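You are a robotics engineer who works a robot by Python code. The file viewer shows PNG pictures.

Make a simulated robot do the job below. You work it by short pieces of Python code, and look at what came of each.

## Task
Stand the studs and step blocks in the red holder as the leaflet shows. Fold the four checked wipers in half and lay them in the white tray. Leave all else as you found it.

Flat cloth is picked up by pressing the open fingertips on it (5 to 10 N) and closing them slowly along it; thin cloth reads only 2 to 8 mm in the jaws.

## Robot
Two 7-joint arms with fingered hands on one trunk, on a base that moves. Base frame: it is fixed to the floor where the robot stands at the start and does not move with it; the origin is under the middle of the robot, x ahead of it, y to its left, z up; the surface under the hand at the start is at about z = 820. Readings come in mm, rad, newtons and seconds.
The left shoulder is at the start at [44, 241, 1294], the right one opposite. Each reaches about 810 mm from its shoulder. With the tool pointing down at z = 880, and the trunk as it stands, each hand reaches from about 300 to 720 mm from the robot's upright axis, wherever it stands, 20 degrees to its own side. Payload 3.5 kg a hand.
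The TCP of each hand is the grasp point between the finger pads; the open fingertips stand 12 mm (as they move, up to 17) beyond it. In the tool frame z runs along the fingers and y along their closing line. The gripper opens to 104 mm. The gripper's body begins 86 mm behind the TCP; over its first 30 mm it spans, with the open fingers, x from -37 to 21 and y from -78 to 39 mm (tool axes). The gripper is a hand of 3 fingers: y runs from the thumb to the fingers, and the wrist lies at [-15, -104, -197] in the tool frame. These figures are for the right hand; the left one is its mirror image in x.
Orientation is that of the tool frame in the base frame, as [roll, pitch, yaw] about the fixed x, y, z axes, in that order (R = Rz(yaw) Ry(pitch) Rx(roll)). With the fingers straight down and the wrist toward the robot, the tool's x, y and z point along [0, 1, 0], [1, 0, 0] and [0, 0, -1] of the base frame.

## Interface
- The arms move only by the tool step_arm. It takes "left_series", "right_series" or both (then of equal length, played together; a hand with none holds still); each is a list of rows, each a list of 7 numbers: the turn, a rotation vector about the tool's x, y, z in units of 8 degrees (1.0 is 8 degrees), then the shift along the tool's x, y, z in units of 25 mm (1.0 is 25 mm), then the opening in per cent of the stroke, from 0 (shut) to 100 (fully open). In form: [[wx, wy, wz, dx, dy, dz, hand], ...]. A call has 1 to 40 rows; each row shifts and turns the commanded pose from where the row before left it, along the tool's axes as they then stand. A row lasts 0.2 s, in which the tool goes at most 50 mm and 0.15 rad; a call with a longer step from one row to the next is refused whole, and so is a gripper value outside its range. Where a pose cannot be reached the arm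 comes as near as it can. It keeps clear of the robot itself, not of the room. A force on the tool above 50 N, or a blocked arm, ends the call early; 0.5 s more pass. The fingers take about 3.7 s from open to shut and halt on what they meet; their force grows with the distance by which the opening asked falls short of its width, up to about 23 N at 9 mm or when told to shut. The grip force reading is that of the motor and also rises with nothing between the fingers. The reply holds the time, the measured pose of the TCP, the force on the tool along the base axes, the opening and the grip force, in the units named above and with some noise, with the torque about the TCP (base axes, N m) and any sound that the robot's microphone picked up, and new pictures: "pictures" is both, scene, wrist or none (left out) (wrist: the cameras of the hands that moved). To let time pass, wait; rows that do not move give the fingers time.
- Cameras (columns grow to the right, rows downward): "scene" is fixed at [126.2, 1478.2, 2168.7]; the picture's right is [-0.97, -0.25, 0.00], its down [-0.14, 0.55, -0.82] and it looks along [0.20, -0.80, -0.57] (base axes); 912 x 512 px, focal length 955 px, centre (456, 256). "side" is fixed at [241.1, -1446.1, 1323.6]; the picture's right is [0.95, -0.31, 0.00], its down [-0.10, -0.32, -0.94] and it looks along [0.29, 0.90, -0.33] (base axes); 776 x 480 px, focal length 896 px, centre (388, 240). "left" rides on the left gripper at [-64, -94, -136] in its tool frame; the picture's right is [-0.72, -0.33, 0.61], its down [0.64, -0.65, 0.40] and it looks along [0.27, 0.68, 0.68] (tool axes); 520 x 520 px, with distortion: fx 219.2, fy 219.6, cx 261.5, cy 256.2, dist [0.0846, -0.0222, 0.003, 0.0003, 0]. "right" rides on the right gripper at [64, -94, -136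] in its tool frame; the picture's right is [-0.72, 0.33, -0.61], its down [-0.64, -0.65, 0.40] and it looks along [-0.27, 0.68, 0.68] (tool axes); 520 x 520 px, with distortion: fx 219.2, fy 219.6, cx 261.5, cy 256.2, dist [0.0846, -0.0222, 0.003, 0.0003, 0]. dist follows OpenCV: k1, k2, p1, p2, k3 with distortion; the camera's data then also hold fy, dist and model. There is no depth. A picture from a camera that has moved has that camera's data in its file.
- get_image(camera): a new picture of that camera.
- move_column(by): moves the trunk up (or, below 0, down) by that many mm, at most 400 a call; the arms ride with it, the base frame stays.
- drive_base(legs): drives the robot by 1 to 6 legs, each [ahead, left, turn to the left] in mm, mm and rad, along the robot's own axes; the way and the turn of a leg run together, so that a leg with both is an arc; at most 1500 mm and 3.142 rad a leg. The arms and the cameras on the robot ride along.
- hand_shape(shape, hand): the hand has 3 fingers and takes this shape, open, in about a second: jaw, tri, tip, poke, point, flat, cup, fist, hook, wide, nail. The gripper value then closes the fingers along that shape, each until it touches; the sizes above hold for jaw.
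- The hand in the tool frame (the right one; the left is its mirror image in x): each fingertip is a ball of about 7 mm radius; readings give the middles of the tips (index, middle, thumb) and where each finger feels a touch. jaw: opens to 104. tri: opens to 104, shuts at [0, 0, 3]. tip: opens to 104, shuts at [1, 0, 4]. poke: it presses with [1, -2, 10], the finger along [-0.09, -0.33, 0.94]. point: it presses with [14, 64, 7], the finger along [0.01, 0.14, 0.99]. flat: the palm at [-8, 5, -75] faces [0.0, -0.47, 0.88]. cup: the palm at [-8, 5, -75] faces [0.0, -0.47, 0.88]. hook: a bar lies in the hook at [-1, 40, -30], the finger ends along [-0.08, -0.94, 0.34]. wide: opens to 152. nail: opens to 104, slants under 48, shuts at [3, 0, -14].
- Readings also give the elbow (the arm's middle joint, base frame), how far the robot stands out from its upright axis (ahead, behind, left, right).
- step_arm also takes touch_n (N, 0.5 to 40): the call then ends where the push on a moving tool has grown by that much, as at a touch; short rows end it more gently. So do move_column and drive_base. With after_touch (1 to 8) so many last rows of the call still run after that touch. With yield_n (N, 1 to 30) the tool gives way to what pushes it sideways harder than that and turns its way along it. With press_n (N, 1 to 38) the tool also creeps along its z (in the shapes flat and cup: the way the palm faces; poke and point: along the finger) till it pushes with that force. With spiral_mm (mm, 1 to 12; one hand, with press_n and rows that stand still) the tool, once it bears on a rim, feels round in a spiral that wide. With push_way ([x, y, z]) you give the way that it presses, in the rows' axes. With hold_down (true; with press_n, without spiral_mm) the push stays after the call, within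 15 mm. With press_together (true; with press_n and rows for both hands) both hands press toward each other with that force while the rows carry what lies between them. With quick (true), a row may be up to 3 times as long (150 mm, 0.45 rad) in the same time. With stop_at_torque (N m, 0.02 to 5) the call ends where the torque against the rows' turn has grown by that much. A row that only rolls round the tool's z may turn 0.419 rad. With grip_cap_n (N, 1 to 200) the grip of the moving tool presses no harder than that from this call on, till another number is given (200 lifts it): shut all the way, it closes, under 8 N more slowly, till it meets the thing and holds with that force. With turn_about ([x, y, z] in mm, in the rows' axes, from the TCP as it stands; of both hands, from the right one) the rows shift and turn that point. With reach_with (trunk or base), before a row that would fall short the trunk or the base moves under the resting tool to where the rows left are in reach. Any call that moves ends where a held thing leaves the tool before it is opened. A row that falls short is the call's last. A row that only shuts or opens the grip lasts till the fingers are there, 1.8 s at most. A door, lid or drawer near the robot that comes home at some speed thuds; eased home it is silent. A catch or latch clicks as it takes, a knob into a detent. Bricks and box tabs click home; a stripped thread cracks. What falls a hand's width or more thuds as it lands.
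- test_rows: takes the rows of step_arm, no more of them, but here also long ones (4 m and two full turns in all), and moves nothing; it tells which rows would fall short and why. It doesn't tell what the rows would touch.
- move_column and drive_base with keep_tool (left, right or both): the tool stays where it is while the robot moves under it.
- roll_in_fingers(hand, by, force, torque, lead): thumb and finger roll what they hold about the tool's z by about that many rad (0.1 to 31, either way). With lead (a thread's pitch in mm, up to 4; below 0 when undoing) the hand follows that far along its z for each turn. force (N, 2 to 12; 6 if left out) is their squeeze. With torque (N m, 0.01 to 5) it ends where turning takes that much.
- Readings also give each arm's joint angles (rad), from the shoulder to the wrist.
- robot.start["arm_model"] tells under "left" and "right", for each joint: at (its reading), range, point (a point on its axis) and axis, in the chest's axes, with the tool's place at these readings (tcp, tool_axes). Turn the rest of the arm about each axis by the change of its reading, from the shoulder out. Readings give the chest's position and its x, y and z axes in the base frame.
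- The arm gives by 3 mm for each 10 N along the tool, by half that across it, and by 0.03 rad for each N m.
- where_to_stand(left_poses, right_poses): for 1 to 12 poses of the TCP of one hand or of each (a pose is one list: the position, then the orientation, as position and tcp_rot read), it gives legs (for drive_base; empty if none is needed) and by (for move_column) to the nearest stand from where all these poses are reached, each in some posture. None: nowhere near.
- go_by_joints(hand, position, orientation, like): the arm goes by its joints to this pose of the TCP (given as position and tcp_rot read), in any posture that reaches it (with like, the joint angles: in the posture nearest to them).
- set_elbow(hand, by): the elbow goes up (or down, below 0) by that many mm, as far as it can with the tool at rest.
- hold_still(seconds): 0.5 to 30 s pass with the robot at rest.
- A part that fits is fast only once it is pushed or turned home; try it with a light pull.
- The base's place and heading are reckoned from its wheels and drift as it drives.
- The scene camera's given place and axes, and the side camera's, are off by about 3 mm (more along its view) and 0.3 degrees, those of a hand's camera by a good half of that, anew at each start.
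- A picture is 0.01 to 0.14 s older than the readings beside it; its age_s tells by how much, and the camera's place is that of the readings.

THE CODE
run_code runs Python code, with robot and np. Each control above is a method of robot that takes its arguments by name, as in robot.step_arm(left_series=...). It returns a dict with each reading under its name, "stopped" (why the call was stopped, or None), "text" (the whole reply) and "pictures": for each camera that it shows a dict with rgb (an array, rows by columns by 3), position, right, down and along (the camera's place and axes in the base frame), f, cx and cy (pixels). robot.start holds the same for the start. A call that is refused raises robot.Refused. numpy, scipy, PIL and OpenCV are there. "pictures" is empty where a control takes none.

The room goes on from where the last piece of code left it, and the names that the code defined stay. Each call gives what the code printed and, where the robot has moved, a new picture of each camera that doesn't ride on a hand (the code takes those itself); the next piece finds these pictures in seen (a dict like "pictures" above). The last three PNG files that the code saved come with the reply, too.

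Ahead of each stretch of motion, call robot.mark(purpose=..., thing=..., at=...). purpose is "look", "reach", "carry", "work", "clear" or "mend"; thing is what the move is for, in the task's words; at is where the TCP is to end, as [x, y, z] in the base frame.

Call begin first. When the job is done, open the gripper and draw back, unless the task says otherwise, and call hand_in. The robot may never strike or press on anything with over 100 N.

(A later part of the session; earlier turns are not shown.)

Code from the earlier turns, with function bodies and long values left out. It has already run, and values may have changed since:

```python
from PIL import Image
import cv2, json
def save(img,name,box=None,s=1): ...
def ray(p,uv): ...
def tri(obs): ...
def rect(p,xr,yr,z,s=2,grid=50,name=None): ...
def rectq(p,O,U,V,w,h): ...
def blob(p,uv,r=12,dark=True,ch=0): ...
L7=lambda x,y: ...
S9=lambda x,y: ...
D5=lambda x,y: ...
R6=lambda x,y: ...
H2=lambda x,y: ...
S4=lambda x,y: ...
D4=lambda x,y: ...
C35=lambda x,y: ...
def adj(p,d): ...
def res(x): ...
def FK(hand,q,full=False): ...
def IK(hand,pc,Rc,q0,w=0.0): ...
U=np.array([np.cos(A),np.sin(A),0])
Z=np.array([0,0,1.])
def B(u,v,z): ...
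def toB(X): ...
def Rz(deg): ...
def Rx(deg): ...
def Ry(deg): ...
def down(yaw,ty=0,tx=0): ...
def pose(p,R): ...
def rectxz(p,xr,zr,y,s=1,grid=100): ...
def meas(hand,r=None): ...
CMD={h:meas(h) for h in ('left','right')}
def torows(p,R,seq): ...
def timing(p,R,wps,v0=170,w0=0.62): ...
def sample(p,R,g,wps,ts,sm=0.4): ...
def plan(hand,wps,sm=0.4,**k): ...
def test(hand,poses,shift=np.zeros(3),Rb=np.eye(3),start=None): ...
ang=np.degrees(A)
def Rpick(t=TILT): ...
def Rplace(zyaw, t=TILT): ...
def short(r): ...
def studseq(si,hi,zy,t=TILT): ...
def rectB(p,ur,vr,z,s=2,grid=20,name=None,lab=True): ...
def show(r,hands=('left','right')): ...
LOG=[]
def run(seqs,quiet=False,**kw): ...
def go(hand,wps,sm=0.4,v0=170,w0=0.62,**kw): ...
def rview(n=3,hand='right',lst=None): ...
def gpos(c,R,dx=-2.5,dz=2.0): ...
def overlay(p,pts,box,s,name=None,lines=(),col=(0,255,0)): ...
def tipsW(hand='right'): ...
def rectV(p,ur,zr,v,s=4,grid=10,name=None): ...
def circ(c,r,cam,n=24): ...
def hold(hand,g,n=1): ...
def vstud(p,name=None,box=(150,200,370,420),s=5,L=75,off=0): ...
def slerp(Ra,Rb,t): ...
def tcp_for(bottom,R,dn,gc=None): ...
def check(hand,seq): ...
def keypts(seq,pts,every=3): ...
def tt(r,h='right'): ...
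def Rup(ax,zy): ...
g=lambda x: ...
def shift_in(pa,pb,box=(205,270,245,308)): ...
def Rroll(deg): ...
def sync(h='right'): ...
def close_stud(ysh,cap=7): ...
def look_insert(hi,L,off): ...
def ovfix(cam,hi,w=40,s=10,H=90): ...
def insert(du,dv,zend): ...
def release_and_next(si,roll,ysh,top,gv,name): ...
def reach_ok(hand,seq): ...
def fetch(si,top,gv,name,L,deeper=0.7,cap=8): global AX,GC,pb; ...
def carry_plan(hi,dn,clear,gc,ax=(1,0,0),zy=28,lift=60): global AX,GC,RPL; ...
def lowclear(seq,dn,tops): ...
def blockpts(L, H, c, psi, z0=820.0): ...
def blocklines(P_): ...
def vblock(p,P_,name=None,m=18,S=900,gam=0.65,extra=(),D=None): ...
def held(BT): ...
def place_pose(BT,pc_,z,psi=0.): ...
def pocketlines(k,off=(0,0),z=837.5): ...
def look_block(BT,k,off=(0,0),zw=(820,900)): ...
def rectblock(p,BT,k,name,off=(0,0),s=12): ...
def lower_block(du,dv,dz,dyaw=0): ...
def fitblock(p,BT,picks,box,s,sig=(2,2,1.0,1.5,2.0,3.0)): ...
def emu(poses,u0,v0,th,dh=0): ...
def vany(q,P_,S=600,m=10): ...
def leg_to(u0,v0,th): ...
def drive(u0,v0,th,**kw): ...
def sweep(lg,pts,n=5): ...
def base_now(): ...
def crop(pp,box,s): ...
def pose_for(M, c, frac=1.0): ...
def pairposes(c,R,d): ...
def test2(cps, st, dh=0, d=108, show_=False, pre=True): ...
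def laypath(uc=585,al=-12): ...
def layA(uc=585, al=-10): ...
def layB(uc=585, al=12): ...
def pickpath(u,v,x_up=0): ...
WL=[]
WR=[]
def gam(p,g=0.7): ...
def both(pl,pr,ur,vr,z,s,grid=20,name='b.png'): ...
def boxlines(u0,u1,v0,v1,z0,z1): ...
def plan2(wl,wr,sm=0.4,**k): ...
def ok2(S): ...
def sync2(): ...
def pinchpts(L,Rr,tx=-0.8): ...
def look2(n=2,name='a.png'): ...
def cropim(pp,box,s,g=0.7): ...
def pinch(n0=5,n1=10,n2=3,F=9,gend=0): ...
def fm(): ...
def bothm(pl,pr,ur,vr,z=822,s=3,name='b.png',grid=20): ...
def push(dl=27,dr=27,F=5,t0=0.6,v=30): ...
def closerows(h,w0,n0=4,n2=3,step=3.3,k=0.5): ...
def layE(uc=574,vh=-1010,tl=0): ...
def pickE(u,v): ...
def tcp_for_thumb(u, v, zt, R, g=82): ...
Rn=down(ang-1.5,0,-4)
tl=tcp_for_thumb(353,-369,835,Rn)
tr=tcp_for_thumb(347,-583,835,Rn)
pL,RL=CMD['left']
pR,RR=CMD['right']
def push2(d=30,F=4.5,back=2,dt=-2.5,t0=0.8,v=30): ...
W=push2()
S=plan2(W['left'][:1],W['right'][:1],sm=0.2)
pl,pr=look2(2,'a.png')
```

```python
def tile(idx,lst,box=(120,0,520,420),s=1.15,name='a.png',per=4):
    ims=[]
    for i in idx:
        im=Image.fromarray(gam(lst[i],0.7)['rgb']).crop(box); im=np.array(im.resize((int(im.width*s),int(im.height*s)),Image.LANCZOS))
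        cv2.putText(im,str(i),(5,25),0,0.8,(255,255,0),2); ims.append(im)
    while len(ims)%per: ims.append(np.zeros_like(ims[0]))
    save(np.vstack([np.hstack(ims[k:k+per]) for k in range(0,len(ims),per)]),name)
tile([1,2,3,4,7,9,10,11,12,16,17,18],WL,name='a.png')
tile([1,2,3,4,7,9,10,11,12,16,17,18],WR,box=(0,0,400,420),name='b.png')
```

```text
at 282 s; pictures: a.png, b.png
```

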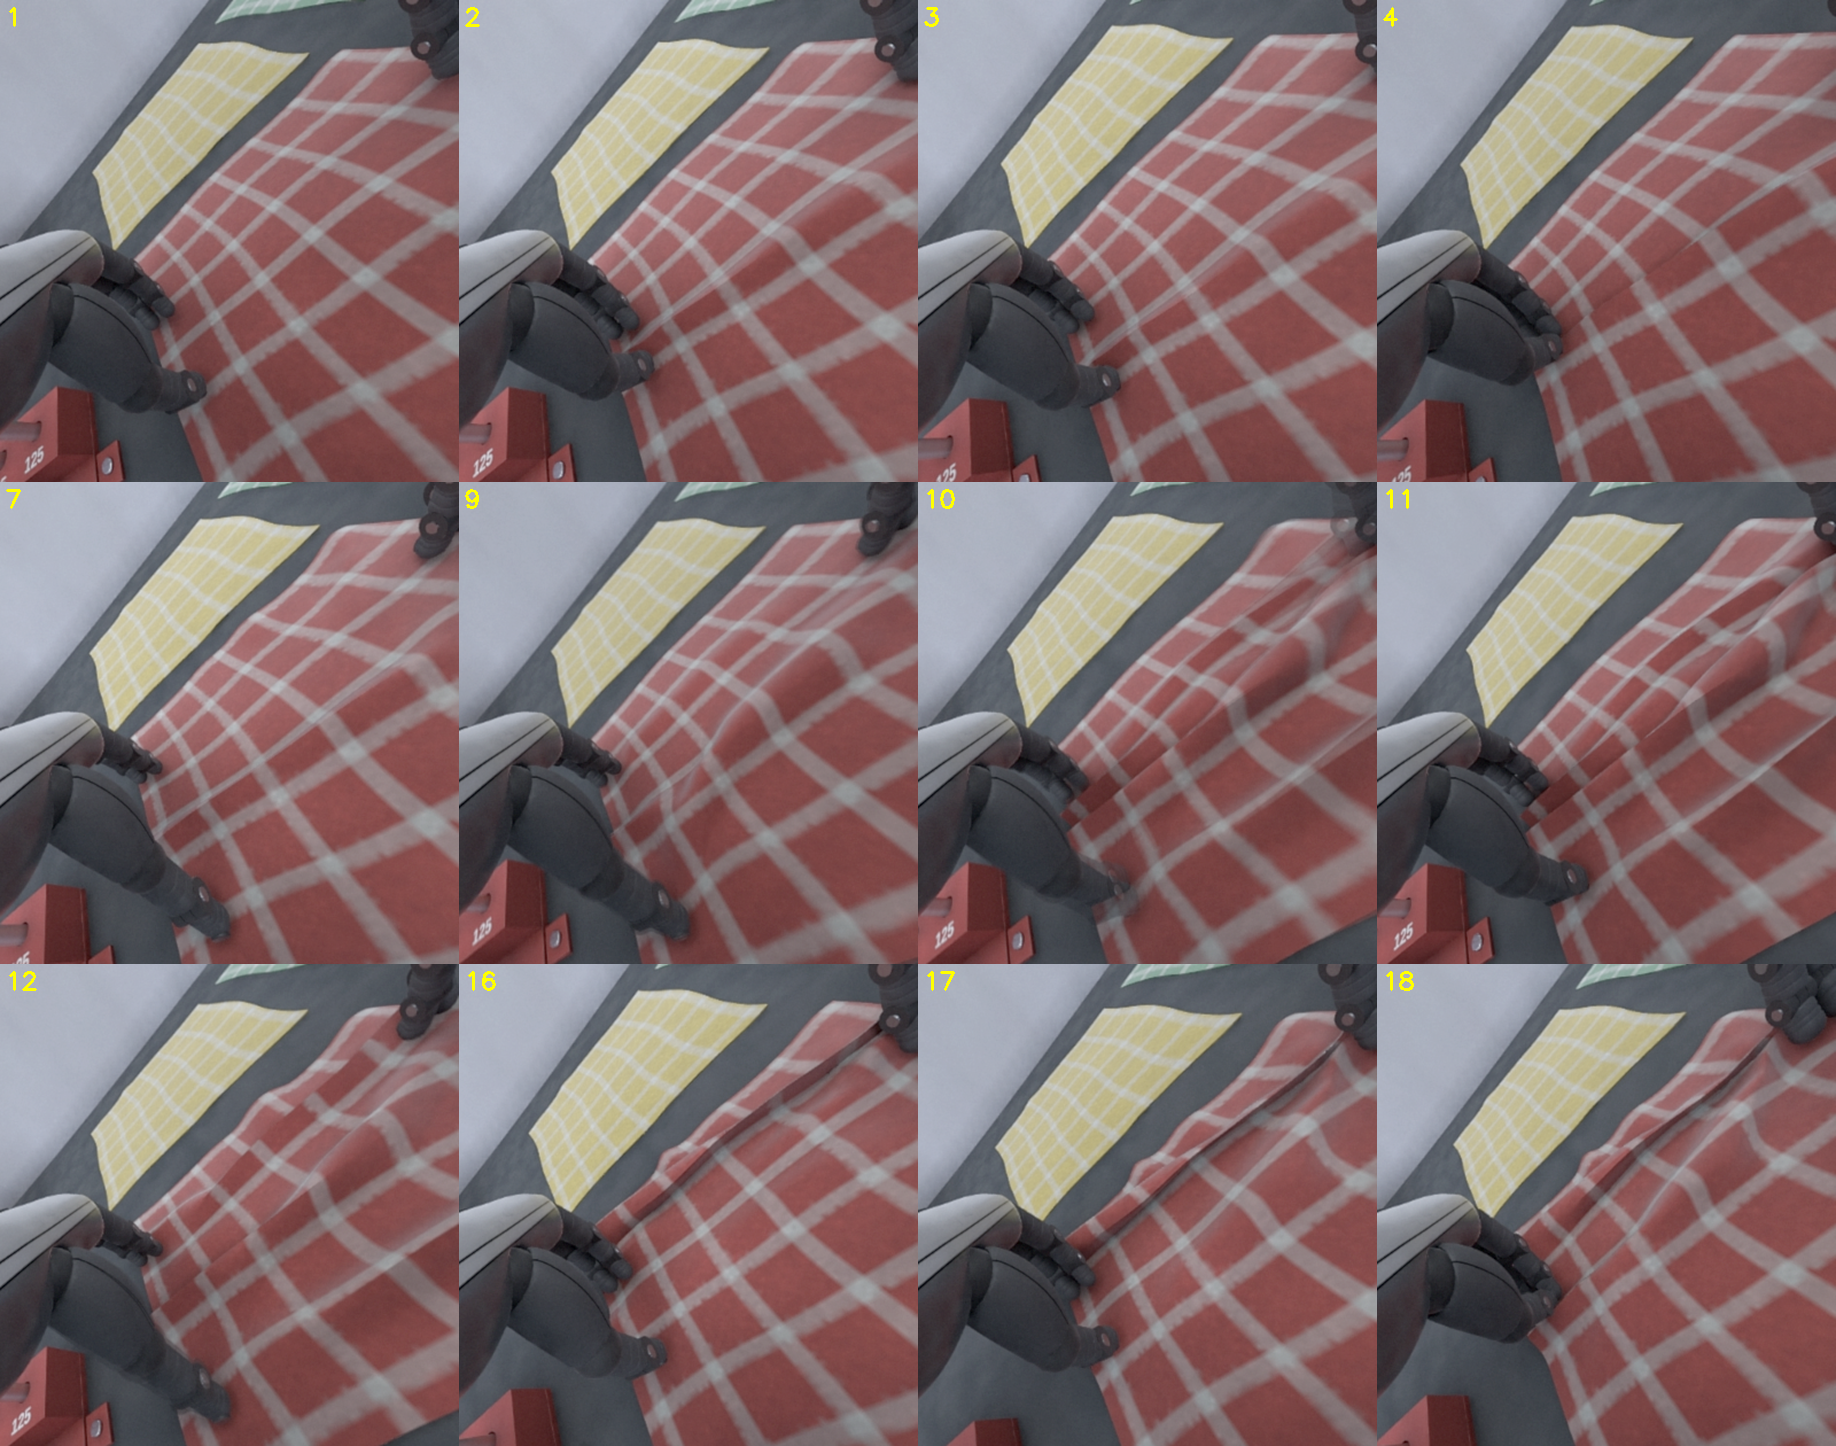

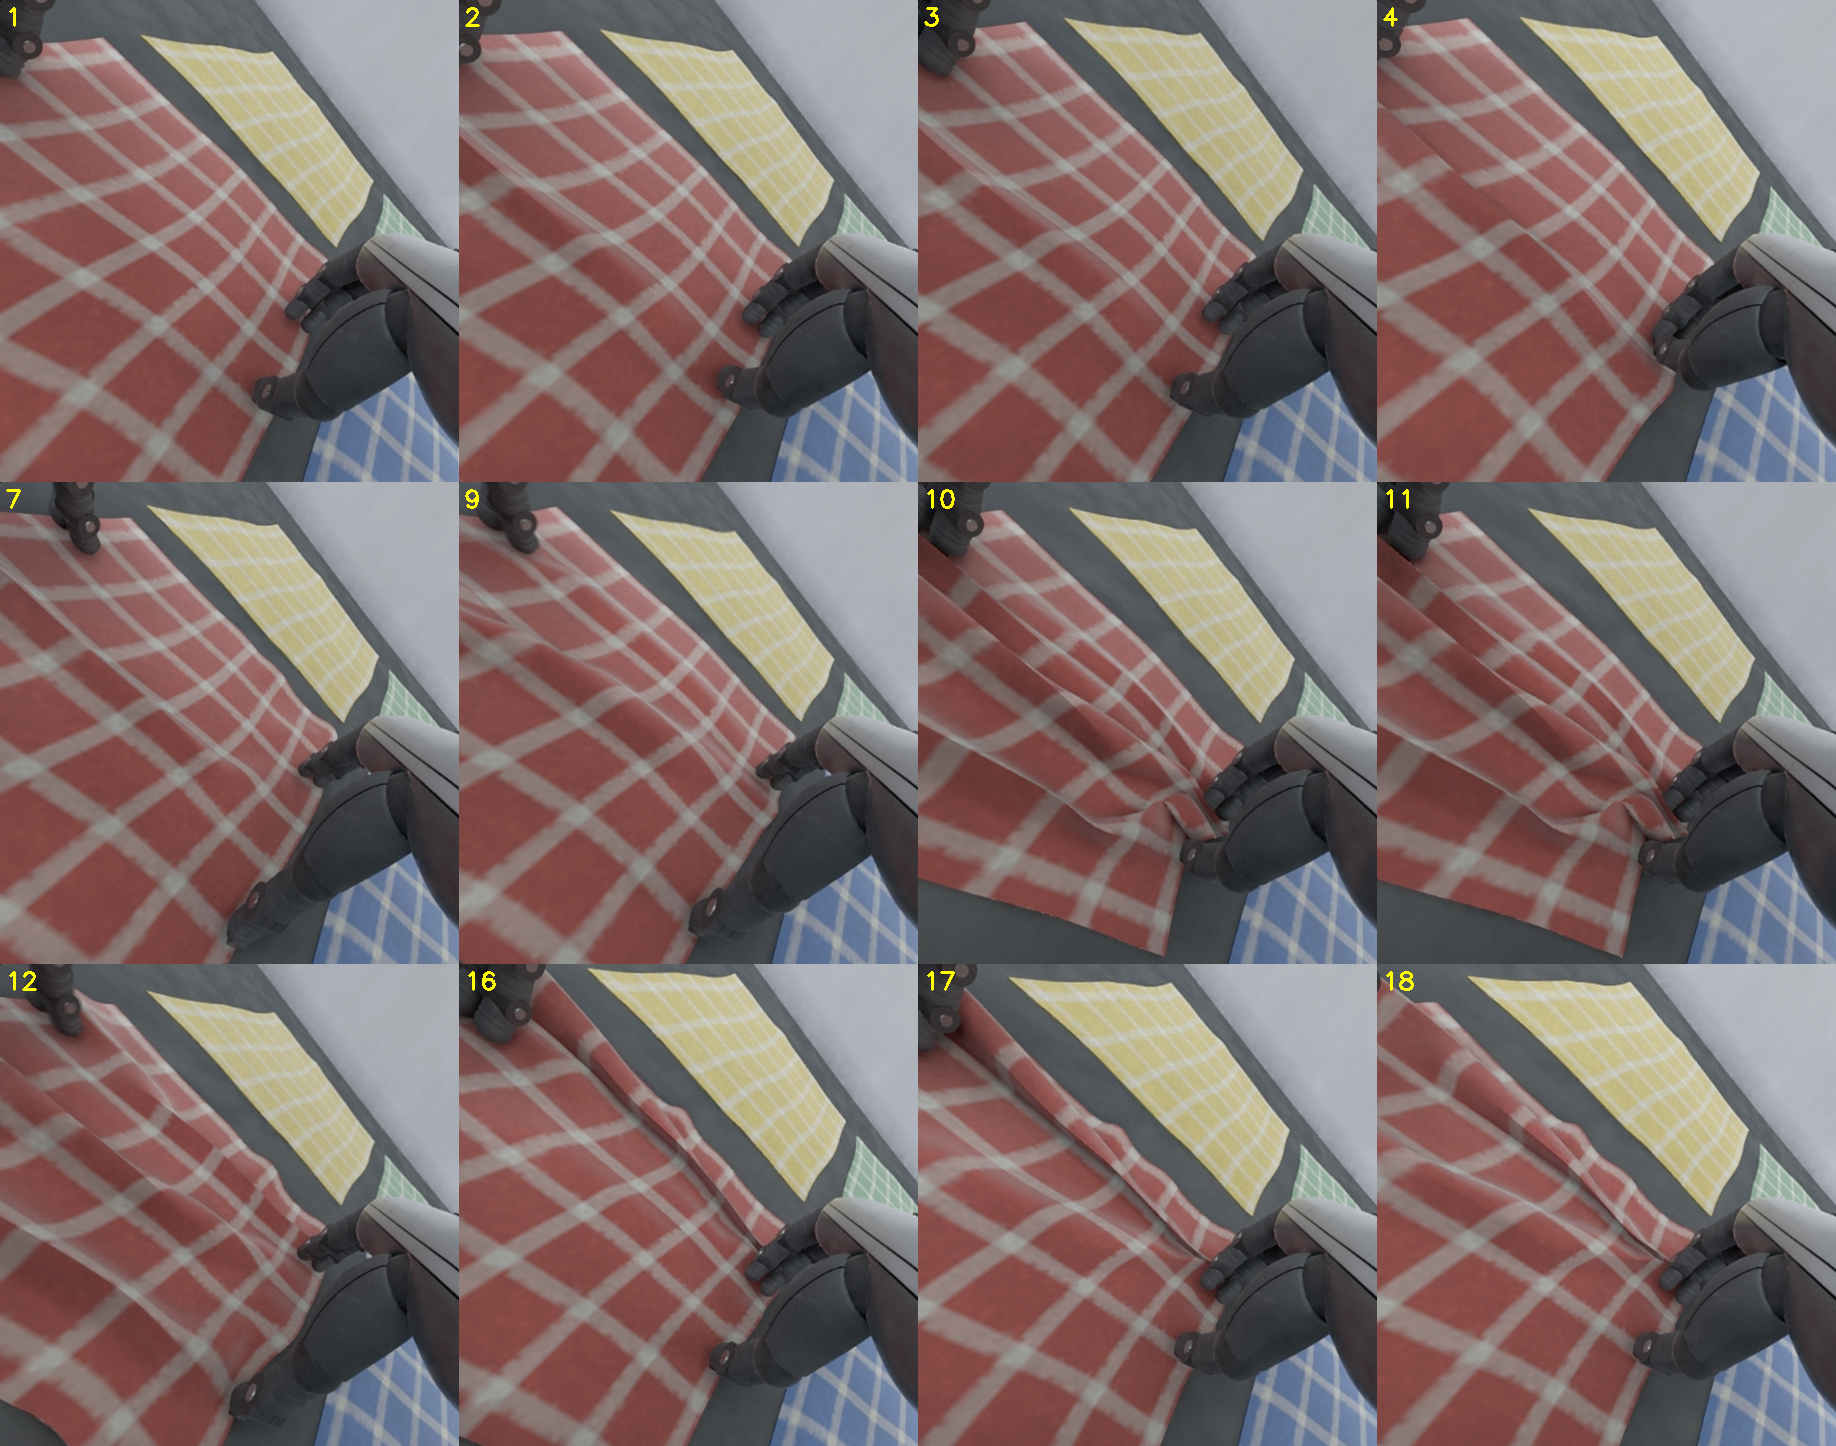

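```python
robot.mark(purpose='mend',thing='red wiper, pull it smooth',at=list(map(float,B(392,-584,836))))
r=push(34,34,F=4.5,t0=0.2,v=40)
pl,pr=look2(2,'a.png')
bothm(pl,pr,(330,610),(-640,-330),z=822,s=3,name='b.png')
```

```text
t 284.3 stopped: None base [-37.5, -494.5, -0.264] chest [-7.3, -503.7, 1238.1]
  left B [ 401.92 -369.91  836.5 ] err [ 3.79 -0.56 -0.4 ] [-0.23 -0.21 -0.2 ] F [4.2, -0.8, 6.2] w 83.8 gf 0.1 elb [163.0, -132.0, 985.0]
    q [0.239, 0.654, -1.129, 2.365, -0.325, -1.532, 1.208] tips [[-6.3, 50.1, 4.6], [11.0, 48.9, 4.3], [-0.1, -51.2, 3.2]]
  right B [ 394.95 -583.71  836.  ] err [ 2.45 -0.78 -0.8 ] [-0.11  0.04  0.12] F [2.6, -1.2, 5.2] w 84.5 gf 0.1 elb [-28.0, -879.0, 968.0]
    q [0.283, 0.522, -1.206, 2.309, -0.377, -1.639, 1.223] tips [[5.4, 49.7, 4.9], [-10.3, 48.8, 4.4], [-0.1, -53.8, 2.3]]
  > left_touch: [-, -, [-4.2, -58.2, 9.8]]
  > right_touch: [-, -, [2.9, -60.3, 8.7]]
  > left joints allow a turn about the tool's z of: [5.585, -1.047]
  > right joints allow a turn about the tool's z of: [0.0, -5.411]
left F [ 0.4  5.  -5.7] M [ 0.37 -0.05  0.02] tilt -6.79 [[452.0, -377.4, 837.9], [451.2, -360.1, 838.0], [351.5, -368.8, 827.3]]
right F [-0.4  3.4 -4.8] M [ 0.34  0.07 -0.04] tilt -6.51 [[445.0, -579.9, 836.8], [443.6, -595.6, 837.2], [341.8, -582.1, 827.6]]
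at 284 s; pictures: scene, side, a.png, b.png
```

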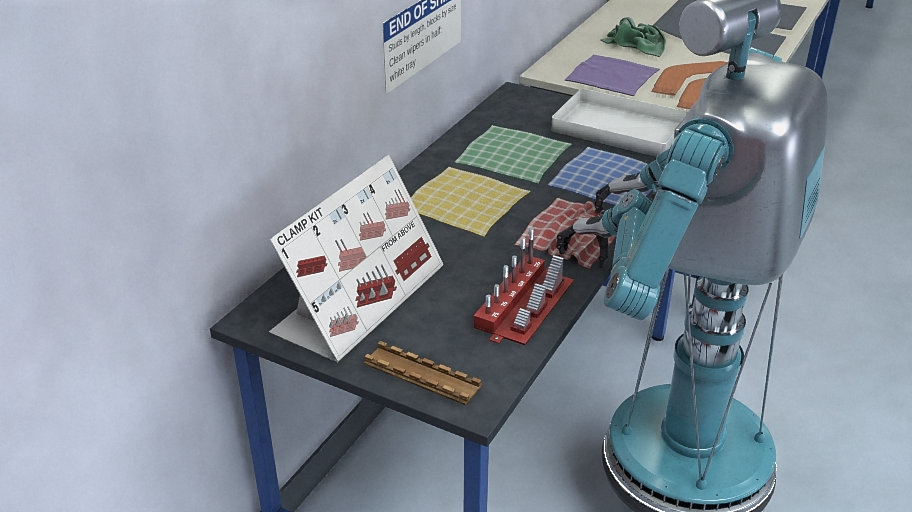

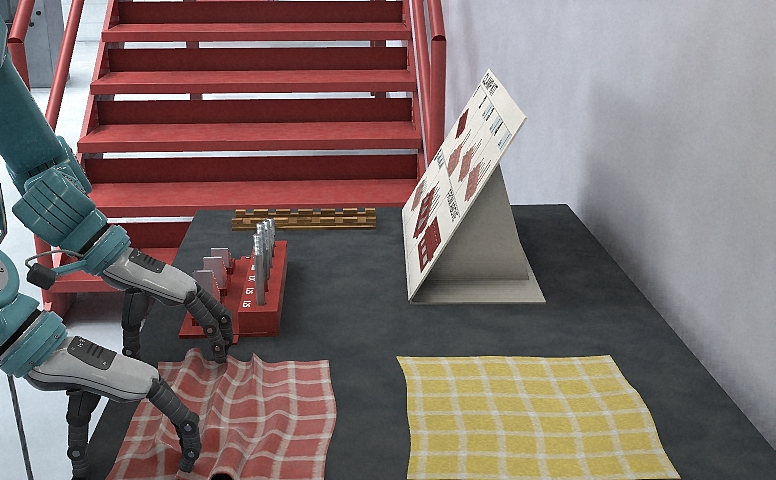

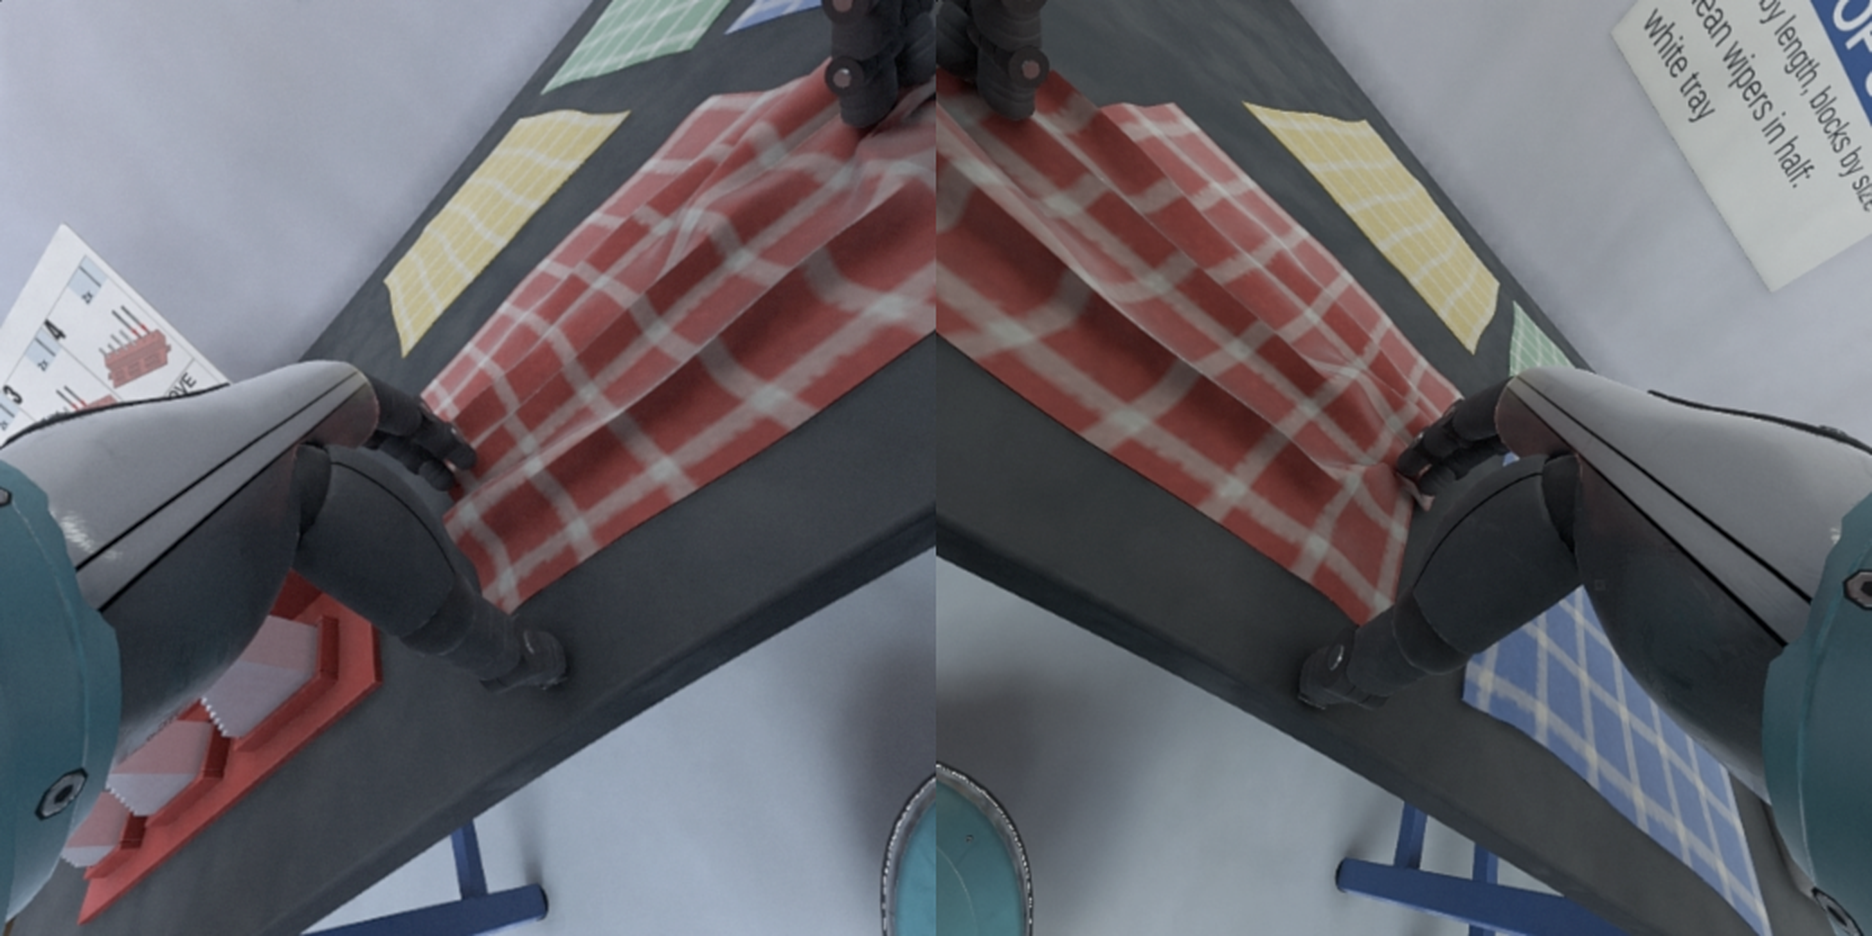

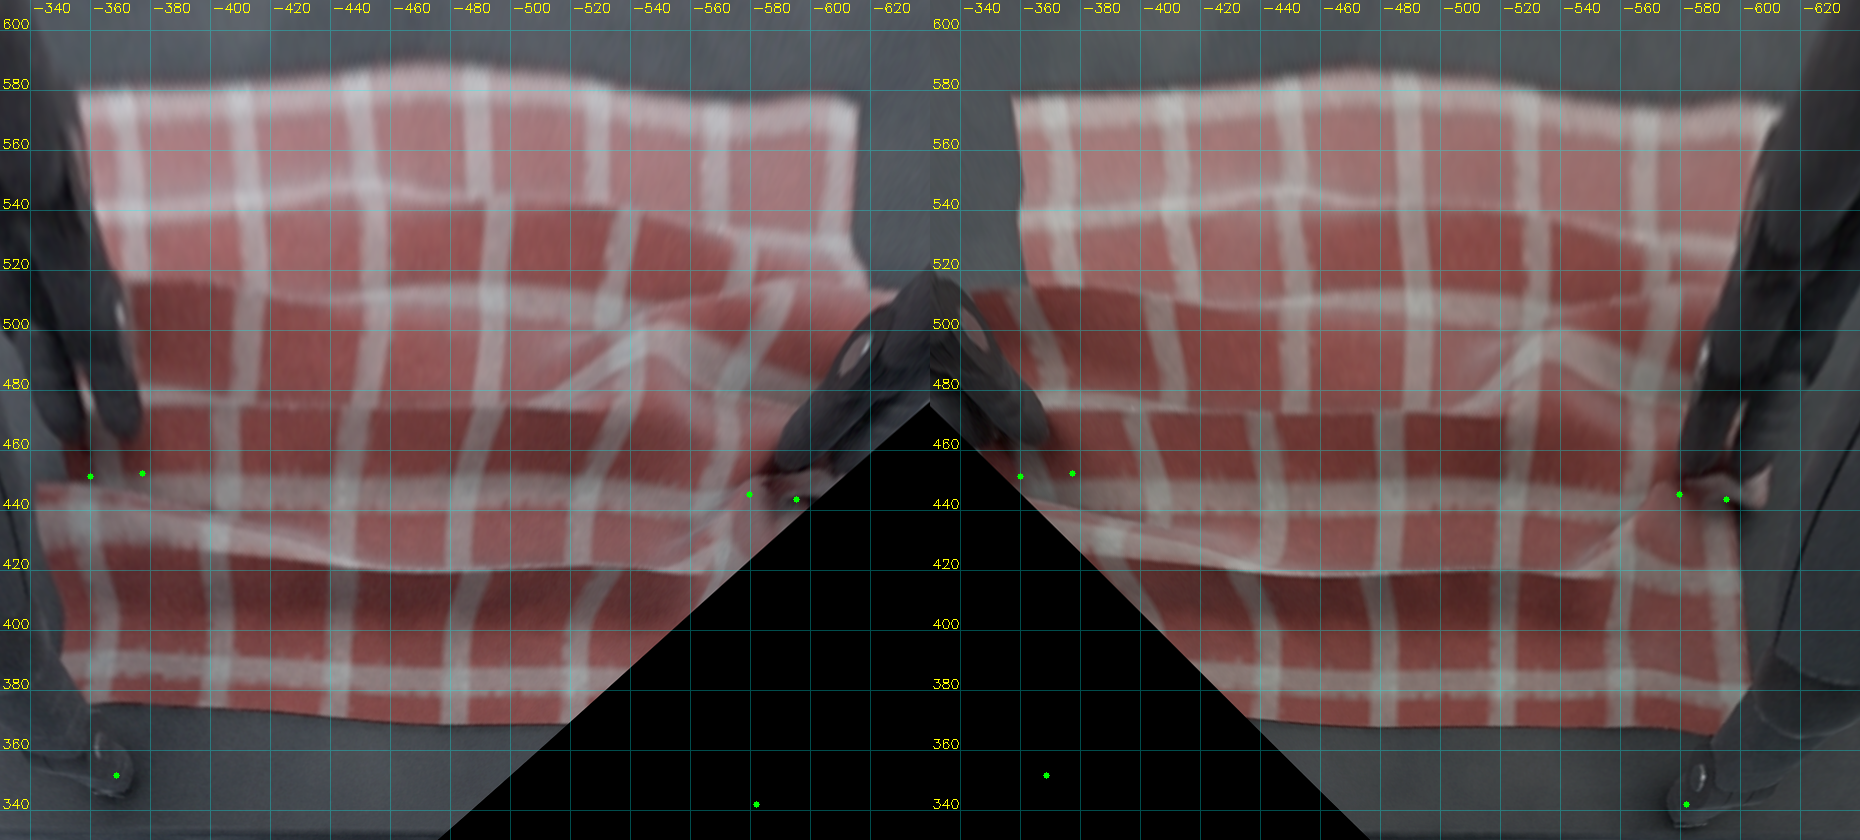

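```python
def tcp_for_fing(u,v,zt,R,g=82):
    y=(7+(g/100)*52)
    return B(u,v,zt)-R@np.array([0,y,4.5])
sync2()
Rf=down(ang-2,0,4)
tl=tcp_for_fing(511,-379,833.5,Rf); tr=tcp_for_fing(507,-590,833.5,Rf)
robot.mark(purpose='mend',thing='red wiper, pull it smooth',at=list(map(float,tr+U*62)))
pL,RL=CMD['left']; pR,RR=CMD['right']
S=plan2([(pL+Z*24+U*4,RL,None,90),(tl+Z*24,Rf,None,110),(tl,Rf,None,60)],[(pR+Z*24+U*4,RR,None,90),(tr+Z*24,Rf,None,110),(tr,Rf,None,60)])
if ok2(S): r=run(S,quiet=True); fm()
pl,pr=look2(2,'a.png')
bothm(pl,pr,(380,610),(-640,-330),z=822,s=3,name='b.png')
```

```text
right hand would fall short: row 2 (row 2: the arm would meet the robot's body; short by 7.0 mm and 0.0 rad; another posture of the arm reaches the last pose; with reach_with the robot looks for a place from which the rows are in reach)
left fingertips at the last pose, as now bent (base frame): [[397.0, -500.0, 831.0], [400.0, -483.0, 832.0], [301.0, -465.0, 839.0]]
right fingertips at the last pose, as now bent (base frame): [[343.0, -691.0, 833.0], [338.0, -708.0, 833.0], [243.0, -668.0, 841.0]]
at 284 s; pictures: scene, side, a.png, b.png
```

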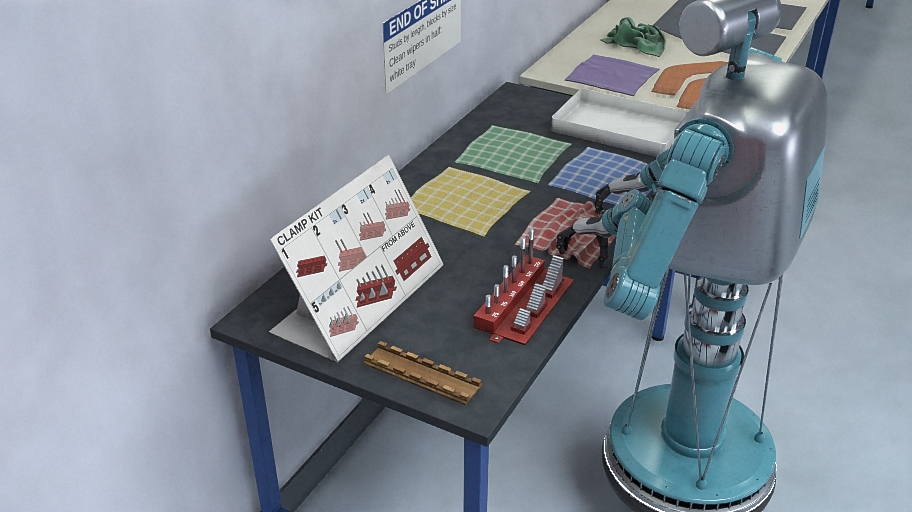

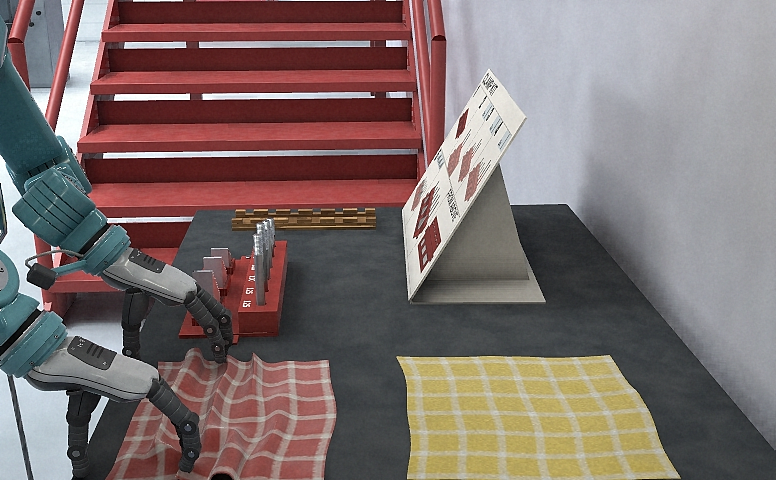

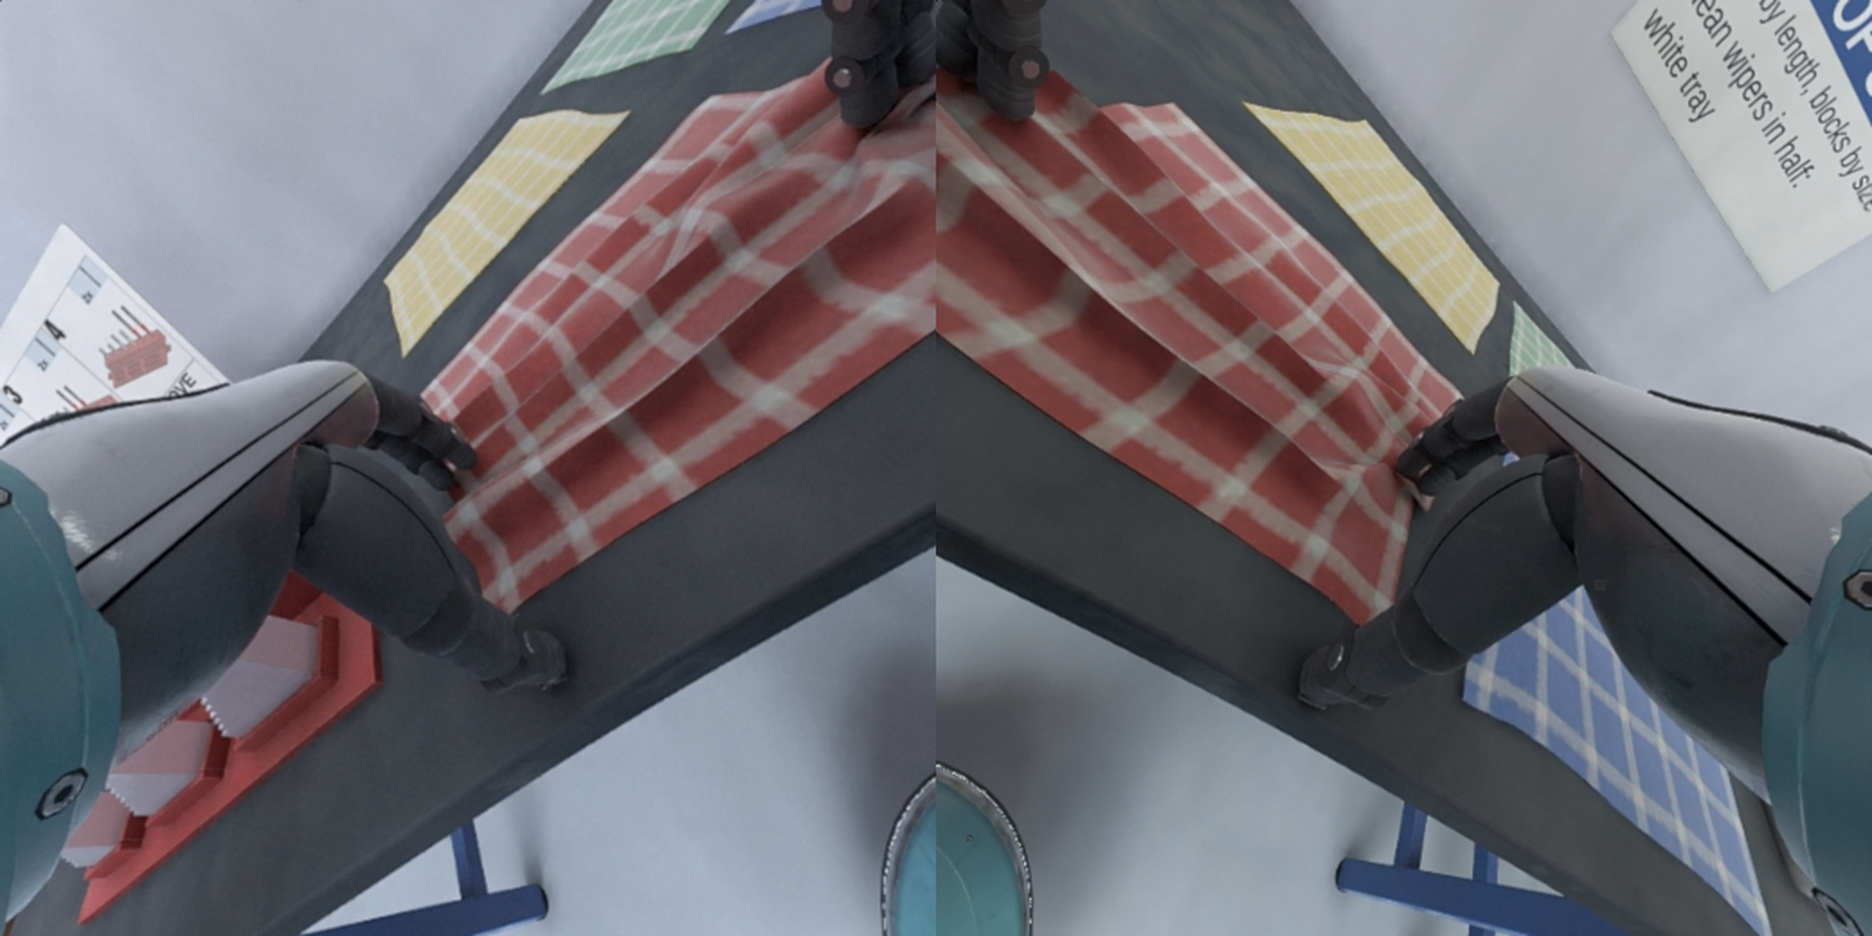

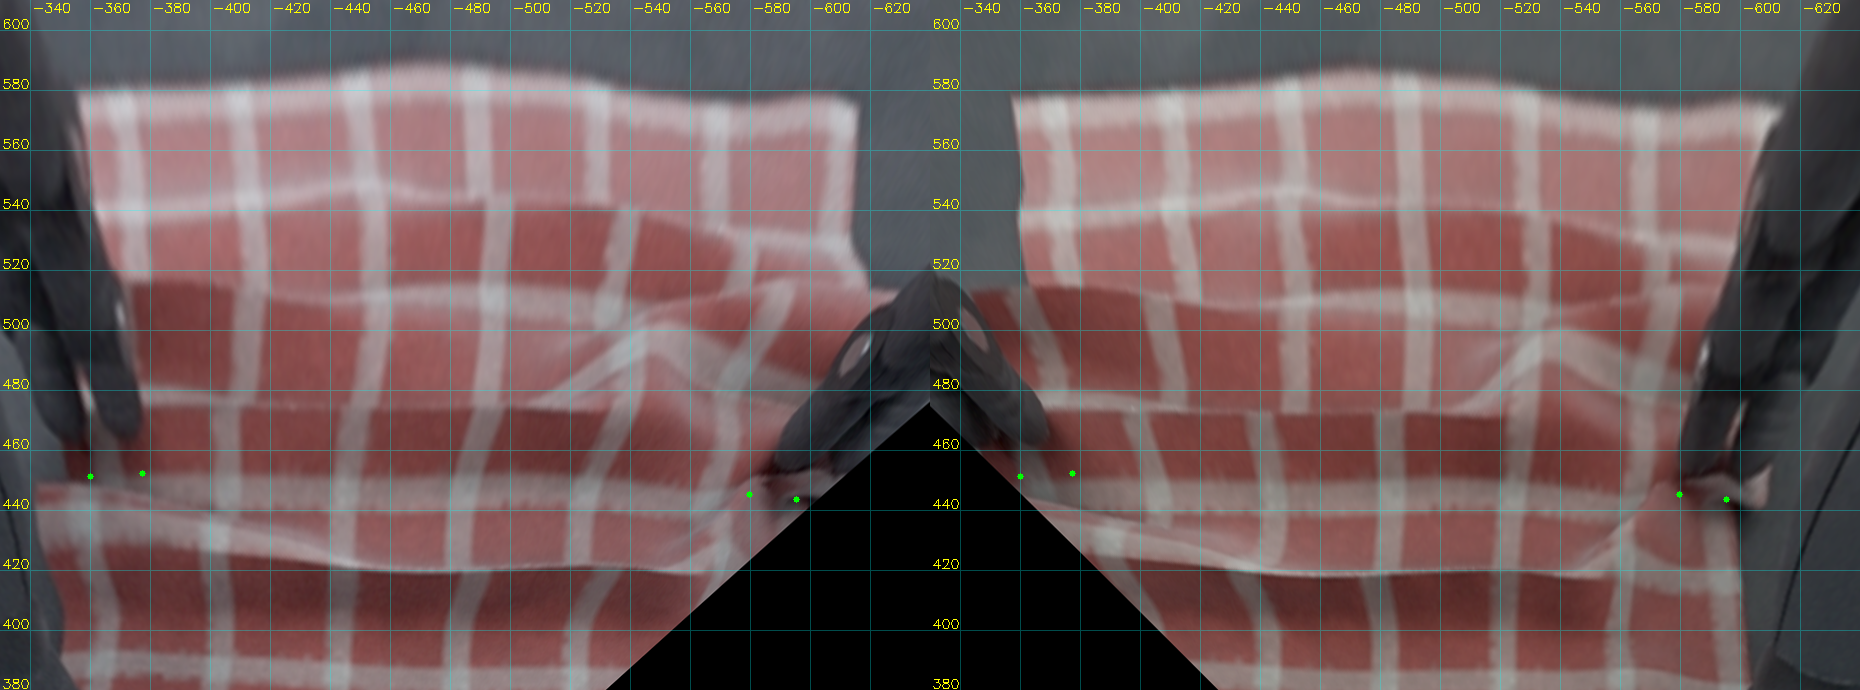

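```python
S=plan2([(pL+Z*22+U*16,slerp(RL,Rf,0.3),None,90),(tl+Z*24,Rf,None,110),(tl,Rf,None,60)],[(pR+Z*22+U*16,slerp(RR,Rf,0.3),None,90),(tr+Z*24,Rf,None,110),(tr,Rf,None,60)])
if ok2(S):
    r=run(S,quiet=True); fm()
    pl,pr=look2(2,'a.png')
    bothm(pl,pr,(380,610),(-640,-330),z=822,s=3,name='b.png')
```

```text
left F [ 0.9 -0.4  1.3] M [-0.15 -0.15  0.06] tilt 3.7 [[509.1, -385.7, 831.0], [508.6, -368.4, 831.5], [408.4, -375.8, 839.0]]
right F [ 0.1  0.3 -0. ] M [ 0.04  0.01 -0.02] tilt 3.47 [[505.6, -584.4, 832.1], [504.2, -600.1, 832.7], [405.1, -586.3, 839.9]]
at 286 s; pictures: scene, side, a.png, b.png
```

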